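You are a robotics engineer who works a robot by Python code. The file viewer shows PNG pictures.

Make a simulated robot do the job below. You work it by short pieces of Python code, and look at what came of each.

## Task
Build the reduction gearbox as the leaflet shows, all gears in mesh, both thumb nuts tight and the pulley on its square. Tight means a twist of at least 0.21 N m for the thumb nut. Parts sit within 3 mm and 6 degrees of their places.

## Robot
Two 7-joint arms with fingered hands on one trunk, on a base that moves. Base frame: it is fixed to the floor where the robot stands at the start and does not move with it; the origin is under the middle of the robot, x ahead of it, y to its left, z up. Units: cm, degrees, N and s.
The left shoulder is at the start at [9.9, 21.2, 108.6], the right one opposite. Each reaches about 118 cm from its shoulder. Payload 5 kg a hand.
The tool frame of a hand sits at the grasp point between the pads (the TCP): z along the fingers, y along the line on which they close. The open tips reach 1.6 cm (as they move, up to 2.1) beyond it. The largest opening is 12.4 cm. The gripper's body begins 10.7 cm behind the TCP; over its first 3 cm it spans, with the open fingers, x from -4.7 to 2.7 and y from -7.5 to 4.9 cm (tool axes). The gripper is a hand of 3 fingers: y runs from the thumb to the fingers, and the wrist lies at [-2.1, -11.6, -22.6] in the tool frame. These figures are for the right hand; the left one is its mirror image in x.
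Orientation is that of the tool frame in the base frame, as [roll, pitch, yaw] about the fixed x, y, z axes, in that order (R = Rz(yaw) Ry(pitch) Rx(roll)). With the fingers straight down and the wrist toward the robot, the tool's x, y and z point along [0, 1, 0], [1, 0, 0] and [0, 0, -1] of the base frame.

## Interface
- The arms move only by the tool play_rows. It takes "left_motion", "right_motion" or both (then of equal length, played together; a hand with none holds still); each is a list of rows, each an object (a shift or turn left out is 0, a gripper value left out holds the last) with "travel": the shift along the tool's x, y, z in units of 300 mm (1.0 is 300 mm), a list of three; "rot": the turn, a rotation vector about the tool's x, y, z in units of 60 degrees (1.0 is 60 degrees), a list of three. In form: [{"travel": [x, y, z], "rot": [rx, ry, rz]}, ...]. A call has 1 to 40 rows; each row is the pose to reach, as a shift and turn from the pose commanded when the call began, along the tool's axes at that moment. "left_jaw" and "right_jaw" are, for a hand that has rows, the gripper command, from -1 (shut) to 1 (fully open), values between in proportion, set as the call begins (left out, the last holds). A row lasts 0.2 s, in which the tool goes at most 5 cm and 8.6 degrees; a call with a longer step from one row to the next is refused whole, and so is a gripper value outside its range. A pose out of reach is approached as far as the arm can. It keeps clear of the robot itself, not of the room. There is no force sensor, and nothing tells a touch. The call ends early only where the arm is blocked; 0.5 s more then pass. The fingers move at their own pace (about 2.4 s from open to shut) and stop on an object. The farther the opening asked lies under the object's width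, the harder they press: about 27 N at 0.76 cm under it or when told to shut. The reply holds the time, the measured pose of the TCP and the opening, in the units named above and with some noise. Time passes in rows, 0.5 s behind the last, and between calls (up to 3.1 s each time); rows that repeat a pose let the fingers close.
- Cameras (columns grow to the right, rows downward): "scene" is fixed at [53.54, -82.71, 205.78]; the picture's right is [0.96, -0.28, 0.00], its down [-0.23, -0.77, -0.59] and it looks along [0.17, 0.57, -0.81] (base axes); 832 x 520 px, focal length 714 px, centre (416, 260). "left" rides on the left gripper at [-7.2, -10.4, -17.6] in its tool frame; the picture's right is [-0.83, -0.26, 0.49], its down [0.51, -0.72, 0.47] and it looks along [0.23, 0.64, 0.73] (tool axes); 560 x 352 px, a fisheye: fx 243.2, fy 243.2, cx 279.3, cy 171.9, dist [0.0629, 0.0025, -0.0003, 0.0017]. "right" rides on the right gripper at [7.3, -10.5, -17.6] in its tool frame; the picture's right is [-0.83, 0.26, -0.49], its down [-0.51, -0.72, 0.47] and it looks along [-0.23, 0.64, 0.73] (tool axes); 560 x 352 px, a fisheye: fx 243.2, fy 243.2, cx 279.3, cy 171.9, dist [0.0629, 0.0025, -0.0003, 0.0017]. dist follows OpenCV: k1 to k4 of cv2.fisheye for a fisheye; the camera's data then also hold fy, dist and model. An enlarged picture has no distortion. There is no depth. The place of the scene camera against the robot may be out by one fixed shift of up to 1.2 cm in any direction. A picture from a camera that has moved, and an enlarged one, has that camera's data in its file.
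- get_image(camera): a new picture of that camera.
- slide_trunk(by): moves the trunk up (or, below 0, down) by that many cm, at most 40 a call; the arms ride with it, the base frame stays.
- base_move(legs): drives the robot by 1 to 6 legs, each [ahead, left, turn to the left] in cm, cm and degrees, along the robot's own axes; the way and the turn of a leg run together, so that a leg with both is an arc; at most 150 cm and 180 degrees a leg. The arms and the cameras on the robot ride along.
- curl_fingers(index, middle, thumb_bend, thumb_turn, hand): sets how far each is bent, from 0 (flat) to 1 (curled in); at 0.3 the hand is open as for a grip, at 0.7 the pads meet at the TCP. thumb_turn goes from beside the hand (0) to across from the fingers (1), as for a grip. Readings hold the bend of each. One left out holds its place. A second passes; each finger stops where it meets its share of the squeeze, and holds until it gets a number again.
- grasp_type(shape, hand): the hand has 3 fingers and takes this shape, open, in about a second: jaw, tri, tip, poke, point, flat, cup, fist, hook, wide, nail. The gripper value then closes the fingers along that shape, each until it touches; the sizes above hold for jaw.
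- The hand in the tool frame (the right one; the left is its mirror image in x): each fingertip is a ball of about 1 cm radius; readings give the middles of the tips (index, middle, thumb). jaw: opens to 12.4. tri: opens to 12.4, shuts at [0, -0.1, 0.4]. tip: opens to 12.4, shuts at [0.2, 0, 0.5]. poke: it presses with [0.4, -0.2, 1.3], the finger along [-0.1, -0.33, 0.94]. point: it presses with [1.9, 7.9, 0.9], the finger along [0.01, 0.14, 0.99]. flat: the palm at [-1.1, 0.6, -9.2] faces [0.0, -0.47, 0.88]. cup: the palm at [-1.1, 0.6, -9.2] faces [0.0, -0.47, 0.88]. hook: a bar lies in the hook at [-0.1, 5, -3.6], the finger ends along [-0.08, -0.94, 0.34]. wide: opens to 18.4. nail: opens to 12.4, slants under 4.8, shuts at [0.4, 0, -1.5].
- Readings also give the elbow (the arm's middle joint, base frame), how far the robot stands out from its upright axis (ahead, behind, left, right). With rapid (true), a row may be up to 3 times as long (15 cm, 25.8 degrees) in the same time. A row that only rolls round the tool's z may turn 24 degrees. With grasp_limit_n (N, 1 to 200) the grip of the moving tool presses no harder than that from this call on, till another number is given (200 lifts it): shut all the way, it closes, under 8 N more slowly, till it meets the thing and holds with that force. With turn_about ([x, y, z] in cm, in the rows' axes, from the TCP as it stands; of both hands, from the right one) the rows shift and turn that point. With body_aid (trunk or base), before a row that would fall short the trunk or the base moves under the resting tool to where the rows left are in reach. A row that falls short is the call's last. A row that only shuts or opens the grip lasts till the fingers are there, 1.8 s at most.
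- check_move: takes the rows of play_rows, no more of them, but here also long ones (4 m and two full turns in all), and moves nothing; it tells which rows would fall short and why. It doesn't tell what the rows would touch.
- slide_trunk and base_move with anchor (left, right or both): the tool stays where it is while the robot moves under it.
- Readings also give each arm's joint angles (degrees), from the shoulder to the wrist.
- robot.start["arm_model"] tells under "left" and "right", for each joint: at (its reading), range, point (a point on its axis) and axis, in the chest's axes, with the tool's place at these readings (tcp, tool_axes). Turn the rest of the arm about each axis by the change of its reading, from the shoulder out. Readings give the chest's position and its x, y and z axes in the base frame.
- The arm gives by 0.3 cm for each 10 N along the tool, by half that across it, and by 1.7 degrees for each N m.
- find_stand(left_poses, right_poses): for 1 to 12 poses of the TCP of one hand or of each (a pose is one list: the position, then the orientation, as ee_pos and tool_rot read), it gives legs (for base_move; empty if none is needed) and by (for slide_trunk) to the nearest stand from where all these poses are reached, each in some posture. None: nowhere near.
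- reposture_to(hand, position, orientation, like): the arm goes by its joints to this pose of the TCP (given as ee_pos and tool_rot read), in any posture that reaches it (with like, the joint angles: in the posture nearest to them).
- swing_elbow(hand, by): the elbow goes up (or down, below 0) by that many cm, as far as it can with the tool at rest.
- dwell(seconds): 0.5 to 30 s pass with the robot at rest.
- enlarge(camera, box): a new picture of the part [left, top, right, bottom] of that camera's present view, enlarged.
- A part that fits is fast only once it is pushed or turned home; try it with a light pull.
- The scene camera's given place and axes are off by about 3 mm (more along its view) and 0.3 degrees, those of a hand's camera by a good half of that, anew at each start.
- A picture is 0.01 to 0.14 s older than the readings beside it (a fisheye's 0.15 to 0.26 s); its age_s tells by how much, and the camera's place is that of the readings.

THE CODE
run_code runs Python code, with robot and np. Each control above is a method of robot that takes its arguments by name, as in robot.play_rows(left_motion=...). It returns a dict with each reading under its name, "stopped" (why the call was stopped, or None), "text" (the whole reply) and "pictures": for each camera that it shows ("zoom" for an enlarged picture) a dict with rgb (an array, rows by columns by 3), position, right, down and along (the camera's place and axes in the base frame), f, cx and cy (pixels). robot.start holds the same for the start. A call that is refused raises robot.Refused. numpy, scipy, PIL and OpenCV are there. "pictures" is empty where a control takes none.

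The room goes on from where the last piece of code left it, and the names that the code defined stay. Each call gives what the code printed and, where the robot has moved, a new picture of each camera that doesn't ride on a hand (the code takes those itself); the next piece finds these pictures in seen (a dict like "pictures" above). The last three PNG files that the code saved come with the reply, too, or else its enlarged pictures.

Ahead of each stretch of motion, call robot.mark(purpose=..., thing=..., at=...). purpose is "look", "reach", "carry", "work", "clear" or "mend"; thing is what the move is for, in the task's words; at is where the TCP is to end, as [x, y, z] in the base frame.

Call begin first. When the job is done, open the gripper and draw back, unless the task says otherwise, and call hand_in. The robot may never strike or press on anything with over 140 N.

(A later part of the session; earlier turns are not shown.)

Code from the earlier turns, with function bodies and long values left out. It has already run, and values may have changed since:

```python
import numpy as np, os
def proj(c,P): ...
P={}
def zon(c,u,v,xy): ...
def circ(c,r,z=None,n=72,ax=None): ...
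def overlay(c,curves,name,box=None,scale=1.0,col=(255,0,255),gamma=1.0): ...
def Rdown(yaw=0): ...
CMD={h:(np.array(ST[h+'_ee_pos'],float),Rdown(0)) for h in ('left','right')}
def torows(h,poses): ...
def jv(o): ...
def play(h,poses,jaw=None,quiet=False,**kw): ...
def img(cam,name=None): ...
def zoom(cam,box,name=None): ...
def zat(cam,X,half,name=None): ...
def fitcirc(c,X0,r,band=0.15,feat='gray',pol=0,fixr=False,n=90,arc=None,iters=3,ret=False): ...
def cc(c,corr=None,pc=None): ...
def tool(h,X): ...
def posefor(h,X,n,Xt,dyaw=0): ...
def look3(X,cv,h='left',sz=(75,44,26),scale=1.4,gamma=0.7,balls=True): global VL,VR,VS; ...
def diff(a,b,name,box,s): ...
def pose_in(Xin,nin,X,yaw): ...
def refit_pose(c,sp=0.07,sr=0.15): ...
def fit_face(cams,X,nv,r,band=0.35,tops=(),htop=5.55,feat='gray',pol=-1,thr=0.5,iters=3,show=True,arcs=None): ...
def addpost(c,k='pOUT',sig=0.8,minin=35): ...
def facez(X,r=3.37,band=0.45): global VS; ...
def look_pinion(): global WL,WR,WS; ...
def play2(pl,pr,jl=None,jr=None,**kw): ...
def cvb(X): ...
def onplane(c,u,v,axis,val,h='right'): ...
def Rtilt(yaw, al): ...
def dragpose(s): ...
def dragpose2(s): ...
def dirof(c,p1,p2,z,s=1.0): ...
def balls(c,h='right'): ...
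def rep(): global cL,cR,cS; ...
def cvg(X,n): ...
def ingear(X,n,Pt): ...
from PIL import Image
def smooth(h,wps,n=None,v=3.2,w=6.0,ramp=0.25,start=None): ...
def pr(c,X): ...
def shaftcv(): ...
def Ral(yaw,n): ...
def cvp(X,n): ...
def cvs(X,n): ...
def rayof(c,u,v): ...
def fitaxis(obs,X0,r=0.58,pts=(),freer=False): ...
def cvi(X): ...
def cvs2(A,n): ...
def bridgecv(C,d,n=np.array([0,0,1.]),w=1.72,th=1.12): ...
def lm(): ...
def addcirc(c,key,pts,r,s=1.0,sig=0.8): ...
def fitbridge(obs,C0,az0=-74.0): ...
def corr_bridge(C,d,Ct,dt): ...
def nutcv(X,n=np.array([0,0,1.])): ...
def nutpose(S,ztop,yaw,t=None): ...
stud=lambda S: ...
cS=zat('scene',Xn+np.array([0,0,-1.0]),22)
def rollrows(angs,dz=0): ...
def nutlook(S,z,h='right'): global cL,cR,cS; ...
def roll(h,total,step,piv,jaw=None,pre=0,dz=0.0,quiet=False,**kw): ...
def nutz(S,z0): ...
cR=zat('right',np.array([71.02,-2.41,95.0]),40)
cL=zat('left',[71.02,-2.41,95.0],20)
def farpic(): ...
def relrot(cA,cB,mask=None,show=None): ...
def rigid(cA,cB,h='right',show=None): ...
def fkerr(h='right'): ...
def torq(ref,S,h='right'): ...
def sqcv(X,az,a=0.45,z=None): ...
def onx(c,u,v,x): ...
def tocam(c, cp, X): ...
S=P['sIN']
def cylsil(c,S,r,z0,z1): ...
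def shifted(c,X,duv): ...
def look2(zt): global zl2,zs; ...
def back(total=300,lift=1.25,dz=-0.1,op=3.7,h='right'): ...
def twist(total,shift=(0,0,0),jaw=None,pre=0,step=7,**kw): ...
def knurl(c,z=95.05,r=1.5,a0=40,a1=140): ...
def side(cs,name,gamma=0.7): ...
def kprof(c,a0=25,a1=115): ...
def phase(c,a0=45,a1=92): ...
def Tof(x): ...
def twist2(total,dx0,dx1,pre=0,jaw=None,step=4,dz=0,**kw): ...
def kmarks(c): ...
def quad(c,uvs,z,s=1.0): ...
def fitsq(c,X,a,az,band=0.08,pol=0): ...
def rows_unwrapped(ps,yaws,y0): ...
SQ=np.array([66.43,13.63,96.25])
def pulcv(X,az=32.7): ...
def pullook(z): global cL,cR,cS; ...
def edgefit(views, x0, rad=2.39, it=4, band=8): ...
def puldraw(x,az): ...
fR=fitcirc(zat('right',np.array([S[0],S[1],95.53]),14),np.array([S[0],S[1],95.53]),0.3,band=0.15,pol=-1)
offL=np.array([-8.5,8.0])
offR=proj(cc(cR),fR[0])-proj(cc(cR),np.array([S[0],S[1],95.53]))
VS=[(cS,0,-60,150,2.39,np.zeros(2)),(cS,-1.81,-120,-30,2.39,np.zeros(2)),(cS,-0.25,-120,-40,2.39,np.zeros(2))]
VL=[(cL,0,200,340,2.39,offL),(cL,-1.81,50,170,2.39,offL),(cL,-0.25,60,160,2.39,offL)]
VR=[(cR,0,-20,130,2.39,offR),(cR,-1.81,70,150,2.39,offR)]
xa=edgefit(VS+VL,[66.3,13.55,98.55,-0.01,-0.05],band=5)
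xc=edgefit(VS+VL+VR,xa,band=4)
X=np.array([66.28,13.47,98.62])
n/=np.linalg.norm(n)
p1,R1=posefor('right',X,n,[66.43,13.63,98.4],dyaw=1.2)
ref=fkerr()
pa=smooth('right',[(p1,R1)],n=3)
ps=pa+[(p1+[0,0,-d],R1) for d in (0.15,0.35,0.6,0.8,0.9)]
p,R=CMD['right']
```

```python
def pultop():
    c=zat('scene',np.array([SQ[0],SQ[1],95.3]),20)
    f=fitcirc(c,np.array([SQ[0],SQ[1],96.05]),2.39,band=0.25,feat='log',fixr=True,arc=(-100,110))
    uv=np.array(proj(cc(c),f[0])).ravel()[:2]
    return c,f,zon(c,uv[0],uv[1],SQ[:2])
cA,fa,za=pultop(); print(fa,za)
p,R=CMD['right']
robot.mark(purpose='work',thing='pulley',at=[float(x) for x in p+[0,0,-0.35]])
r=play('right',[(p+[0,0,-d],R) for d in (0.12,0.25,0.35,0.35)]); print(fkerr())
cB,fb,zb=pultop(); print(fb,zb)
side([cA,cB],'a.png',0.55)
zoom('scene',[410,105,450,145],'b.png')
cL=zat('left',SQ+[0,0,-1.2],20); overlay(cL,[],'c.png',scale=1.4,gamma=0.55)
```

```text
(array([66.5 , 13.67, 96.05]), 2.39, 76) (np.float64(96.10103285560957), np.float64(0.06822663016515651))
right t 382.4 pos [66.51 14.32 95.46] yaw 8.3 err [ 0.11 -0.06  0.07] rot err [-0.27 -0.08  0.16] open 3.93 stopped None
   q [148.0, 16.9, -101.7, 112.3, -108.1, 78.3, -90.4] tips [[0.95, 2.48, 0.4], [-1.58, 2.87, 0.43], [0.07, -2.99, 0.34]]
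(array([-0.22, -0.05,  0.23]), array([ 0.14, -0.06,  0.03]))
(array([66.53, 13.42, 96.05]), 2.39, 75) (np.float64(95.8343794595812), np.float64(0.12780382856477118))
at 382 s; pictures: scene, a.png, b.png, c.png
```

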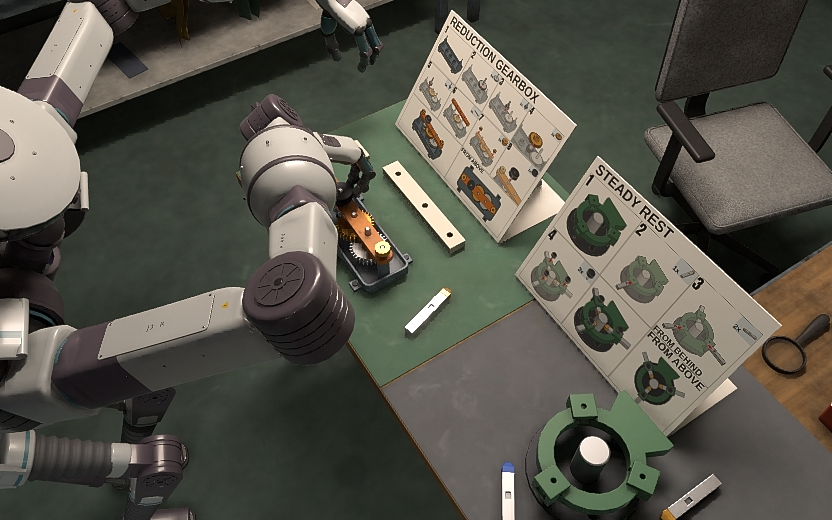

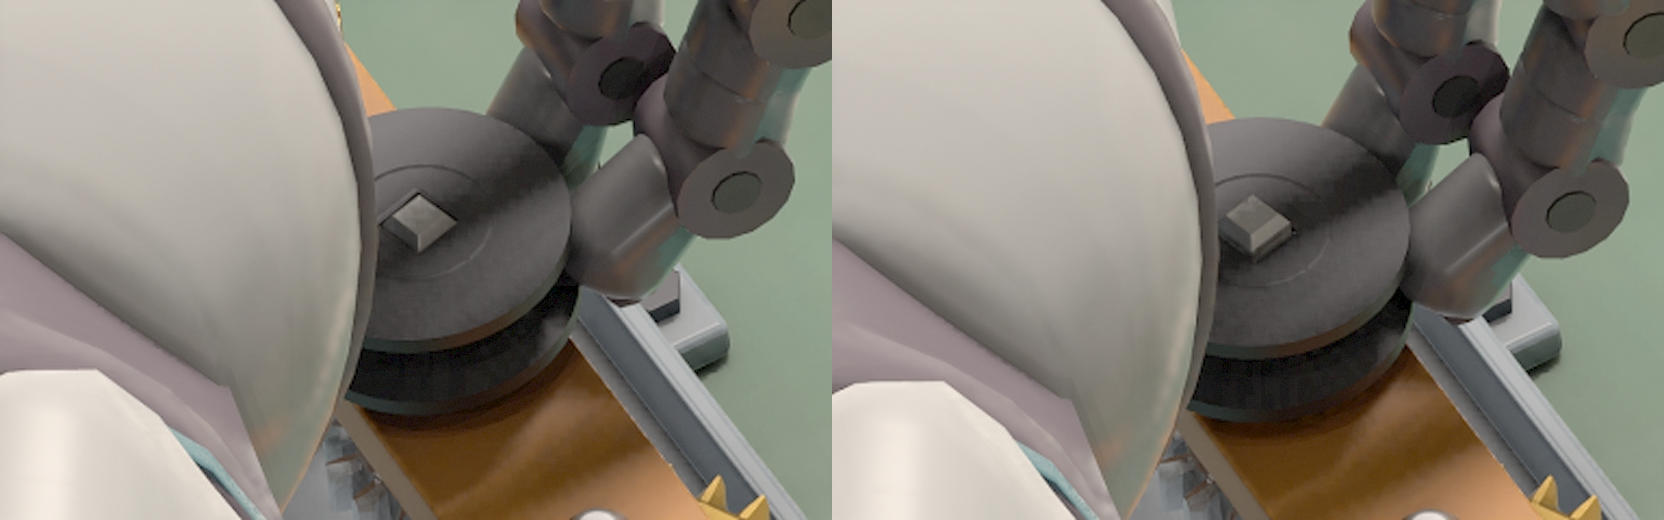

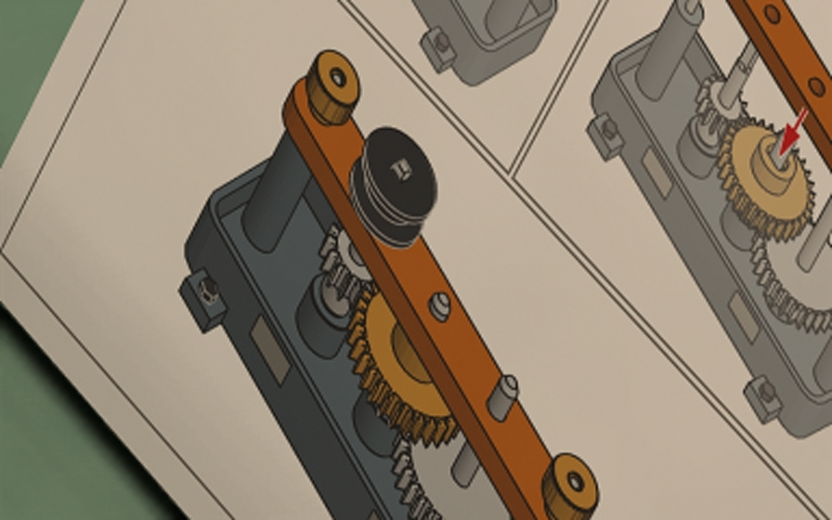

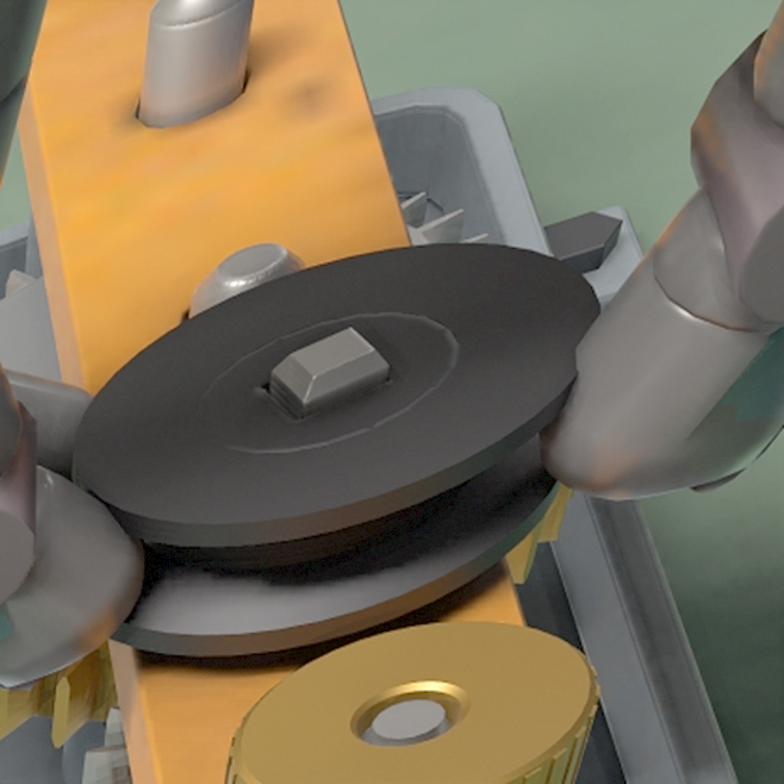

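```python
p,R=CMD['right']
r=play('right',[(p+[-0.05,-0.04,-d],R) for d in (0.12,0.26,0.4,0.4)]); print(fkerr(),CMD['right'][0])
cC,fc,zc=pultop(); print(fc,zc)
side([cB,cC],'a.png',0.55)
cL=zat('left',SQ+[0,0,-1.2],20); overlay(cL,[],'c.png',scale=1.4,gamma=0.55)
```

```text
right t 383.4 pos [66.4  14.38 95.31] yaw 8.2 err [0.05 0.04 0.32] rot err [-0.13 -0.37  0.08] open 3.93 stopped None
   q [147.9, 16.9, -101.8, 112.6, -108.7, 78.3, -89.8] tips [[0.95, 2.48, 0.4], [-1.58, 2.87, 0.43], [-0.07, -3.02, 0.31]]
(array([-0.03, -0.45,  0.11]), array([ 0.13, -0.03,  0.32])) [66.35 14.34 94.99]
(array([66.49, 13.45, 96.05]), 2.39, 66) (np.float64(95.85409401039173), np.float64(0.0824364171952981))
at 383 s; pictures: scene, a.png, c.png
```

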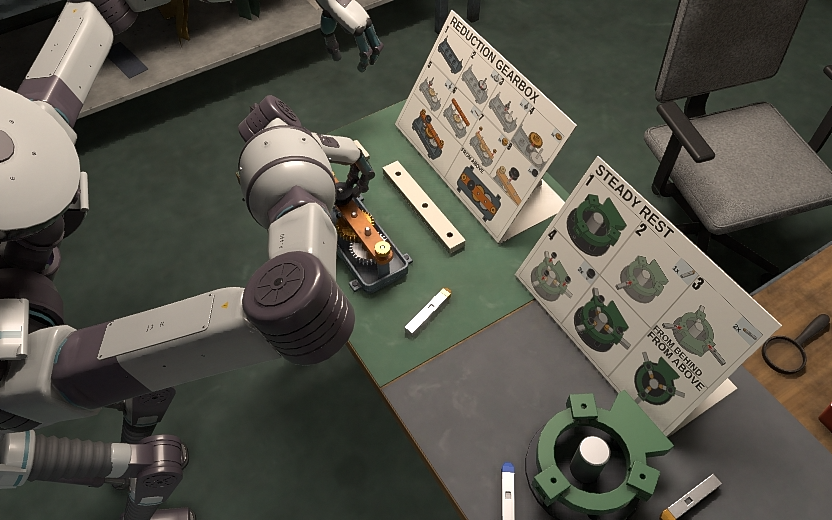

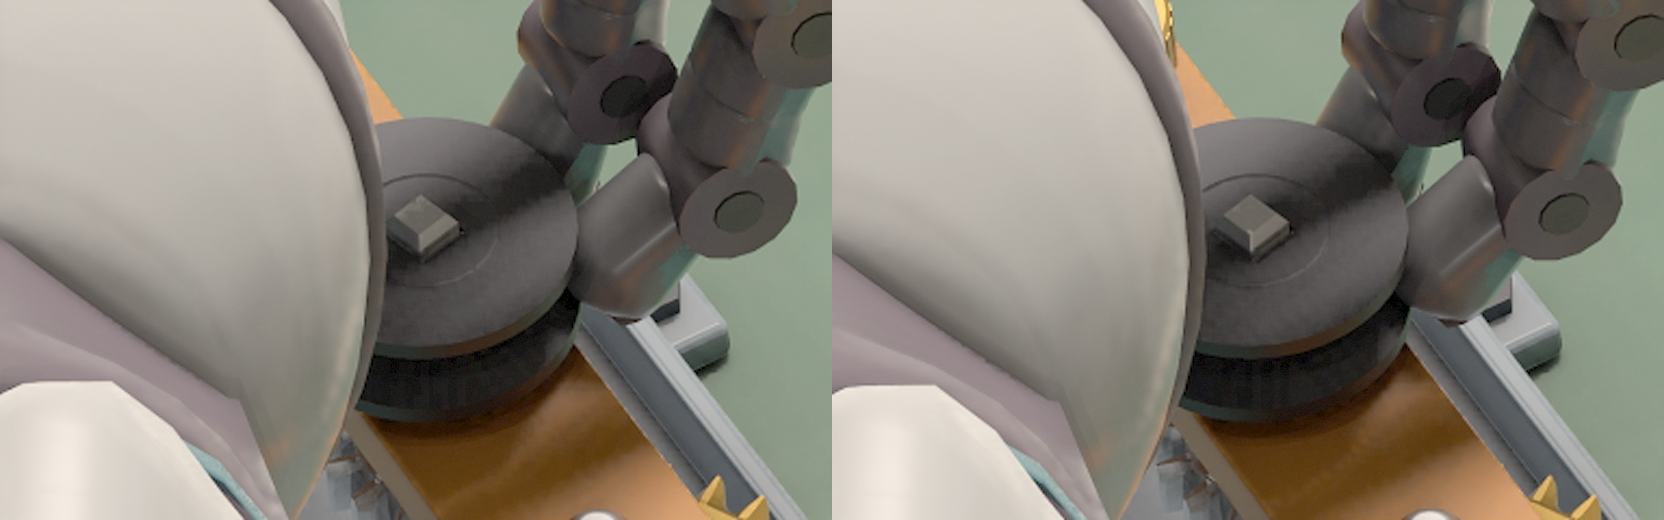

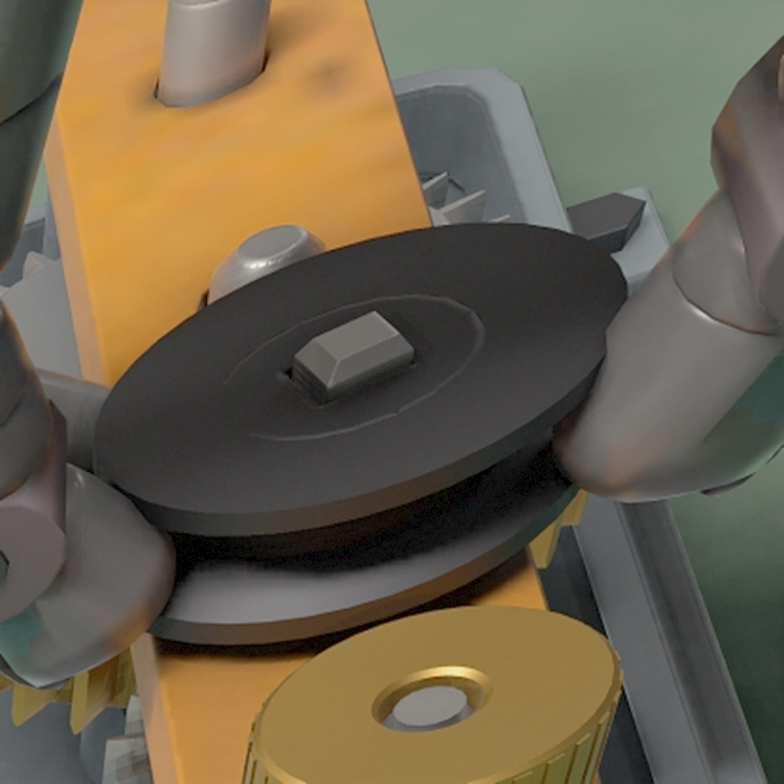

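```python
p,R=CMD['right']
pend=np.array([53,0,108.])
robot.mark(purpose='clear',thing='pulley',at=[float(x) for x in pend])
p1=p+[0,0,0.3]
ps=[(p1,R)]*3+smooth('right',[(p1+[0,0,3.2],R),(p1+[-2,-2.5,8.0],Rdown(8)),(pend,Rdown(8))],v=2.6,ramp=0.3,start=(p1,R))
print(len(ps),robot.check_move(right_motion=torows('right',ps))['text'])
r=play('right',ps,jaw=jv(6.4),grasp_limit_n=200)
gF=zat('scene',np.array([68,8.3,92.0]),62,'a.png')
cF=zat('scene',np.array([65.8,16,95.0]),22)
f=fitcirc(cF,np.array([SQ[0],SQ[1],95.85]),2.39,band=0.2,feat='log',fixr=True); uv=np.array(proj(cc(cF),f[0])).ravel()[:2]; print(f,zon(cF,uv[0],uv[1],SQ[:2]))
overlay(cF,pulcv(np.array([SQ[0],SQ[1],95.85]))[:2]+[circ(S[:2],1.43,95.6)],'b.png',gamma=0.6)
zat('left',np.array([66.5,13,93.0]),42,'c.png')
```

```text
18 every row is in reach
right fingertips at the last pose, as now bent (base frame): [[55.4, 1.1, 107.6], [56.1, -1.3, 107.6], [50.2, -0.5, 107.7]]
right t 387.3 pos [ 52.95  -0.03 108.08] yaw 8.1 err [-0.05 -0.03  0.08] rot err [ 0.14 -0.28  0.1 ] open 6.43 stopped None
   q [153.4, 38.2, -83.8, 134.8, -95.4, 90.6, -90.4] tips [[0.94, 4.04, 0.54], [-1.6, 4.08, 0.47], [0.0, -4.33, 0.4]]
(array([66.45, 13.63, 95.85]), 2.39, 62) (np.float64(95.85066908450948), np.float64(0.02271753369989729))
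at 387 s; pictures: scene, a.png, b.png, c.png
```

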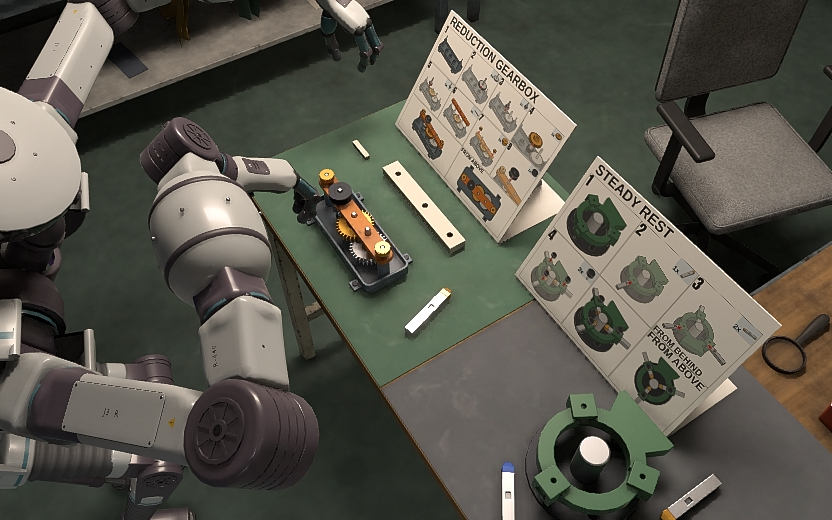

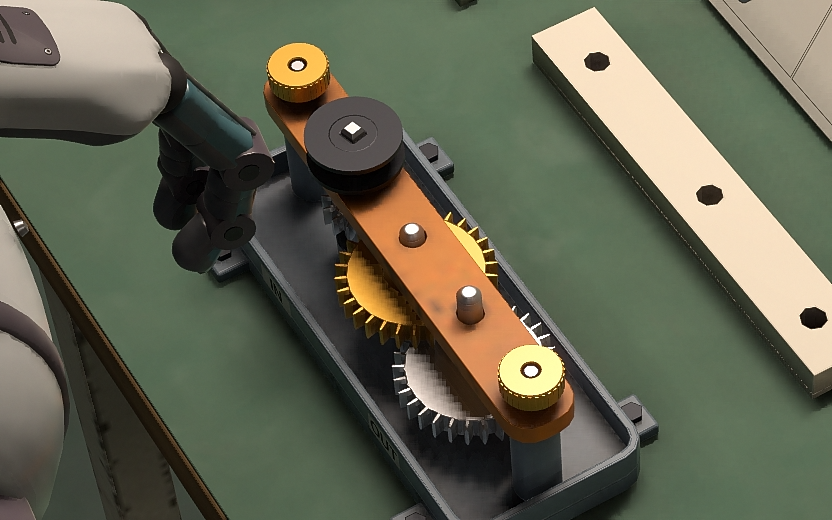

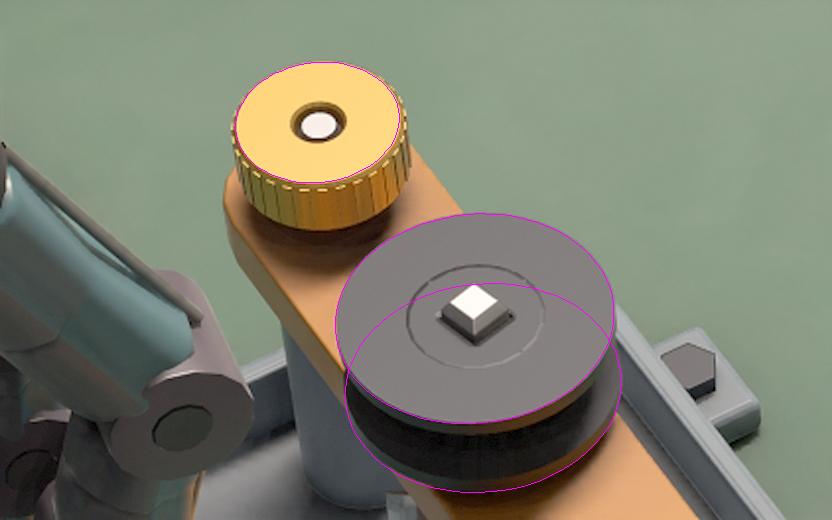

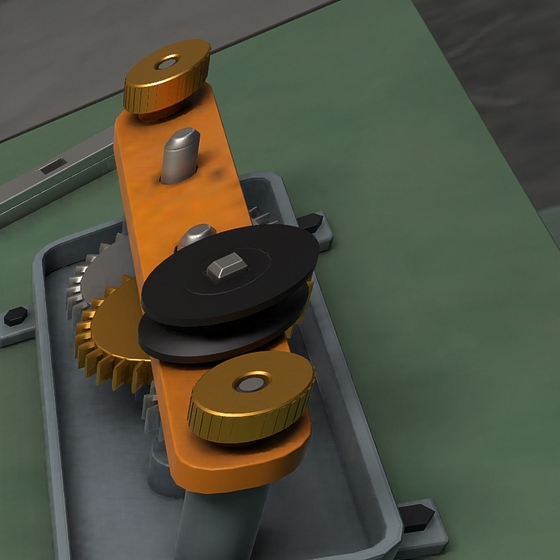

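```python
def recess(cam,Sx,zt,half):
    out=[]
    for k in range(3):
        c=zat(cam,np.array([Sx[0],Sx[1],95.4])+[0.05*k,0.03*k,0],half)
        a=fitcirc(c,np.array([Sx[0],Sx[1],zt]),0.3,band=0.15,pol=-1)
        b=fitcirc(c,np.array([a[0][0],a[0][1],zt]),1.44,band=0.12,pol=-1)
        h=fitcirc(c,np.array([b[0][0],b[0][1],zt]),0.48,band=0.07,pol=1)
        o=np.array(cc(c)['position']); d=o-a[0]; hd=d[:2]/np.linalg.norm(d[:2]); tan=np.linalg.norm(d[:2])/d[2]
        out.append([((a[0]-b[0])[:2]@hd)/tan,((a[0]-h[0])[:2]@hd)/tan,a[1],b[1],h[1],a[2],b[2],h[2]])
    print(np.round(np.array(out),3).tolist()); return c
c_in=recess('scene',P['sIN'],95.6,14); c_out=recess('scene',P['sOUT'],95.56,14)
side([c_in,c_out],'a.png',0.8)
cg=zat('right',np.array([68,8.3,90.5]),62); overlay(cg,[],'b.png',scale=1.6,gamma=0.7)
s0=np.asarray(robot.start['pictures']['scene']['rgb']); s1=np.asarray(img('scene')['rgb'])
Image.fromarray(np.concatenate([s0,s1],0)).save('c.png')
```

```text
[[0.081, 0.084, 0.298, 1.437, 0.496, 90.0, 90.0, 90.0], [0.081, 0.085, 0.298, 1.436, 0.495, 90.0, 90.0, 90.0], [0.081, 0.084, 0.298, 1.436, 0.495, 90.0, 90.0, 90.0]]
[[0.082, 0.085, 0.299, 1.437, 0.495, 90.0, 89.0, 90.0], [0.082, 0.085, 0.299, 1.437, 0.495, 90.0, 89.0, 90.0], [0.082, 0.085, 0.299, 1.437, 0.495, 90.0, 89.0, 90.0]]
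at 387 s; pictures: a.png, b.png, c.png
```

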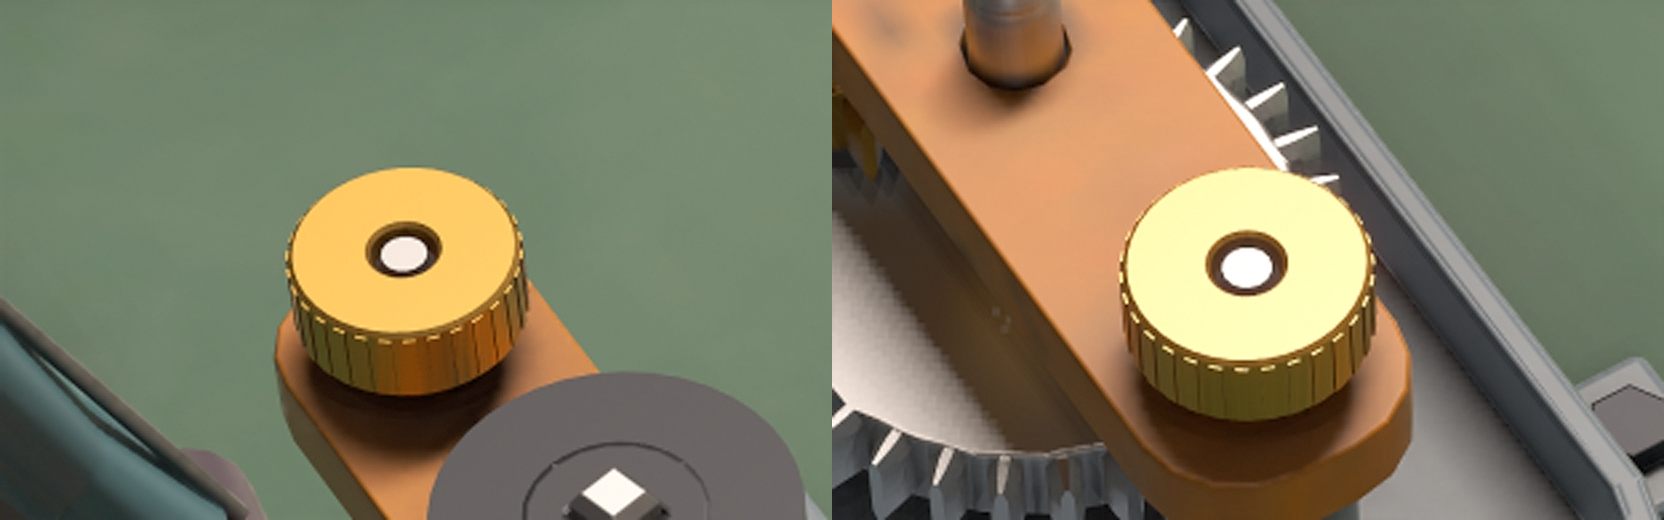

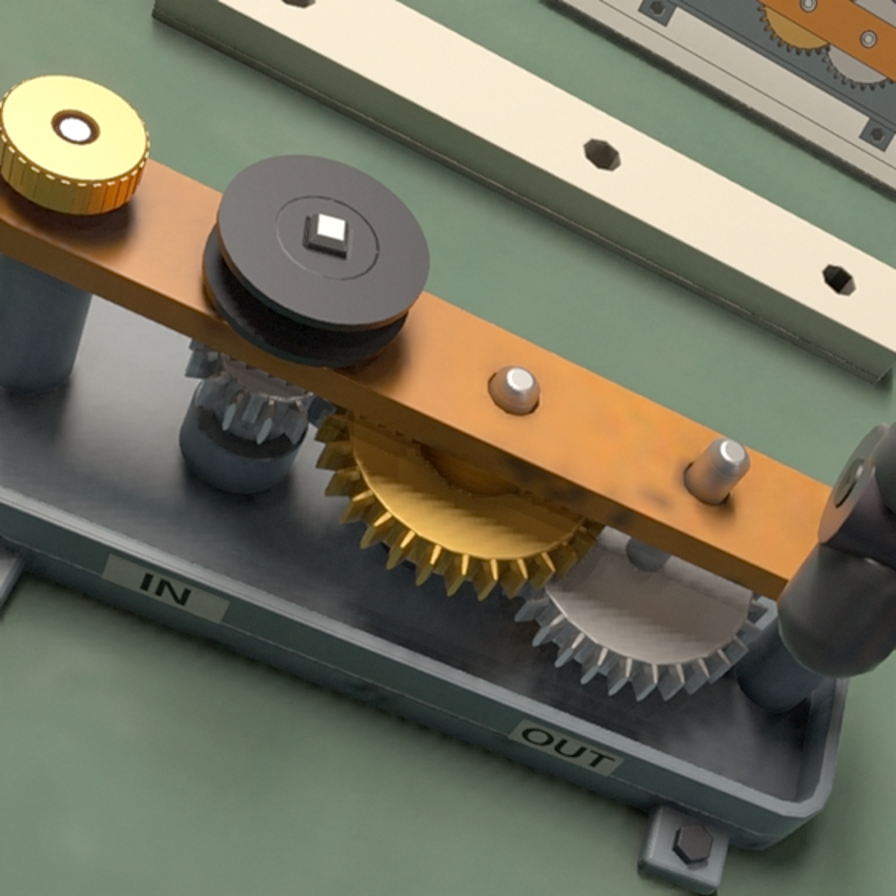

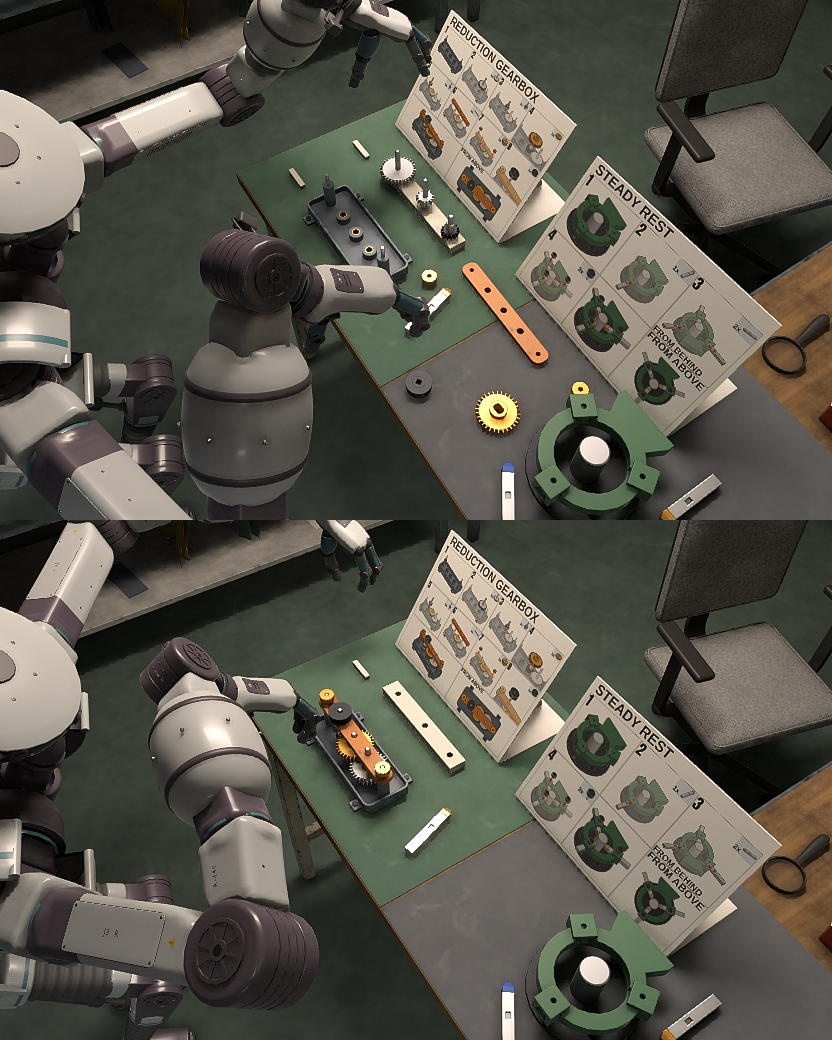

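Request:
hand_in()

```text
Handed in.
```

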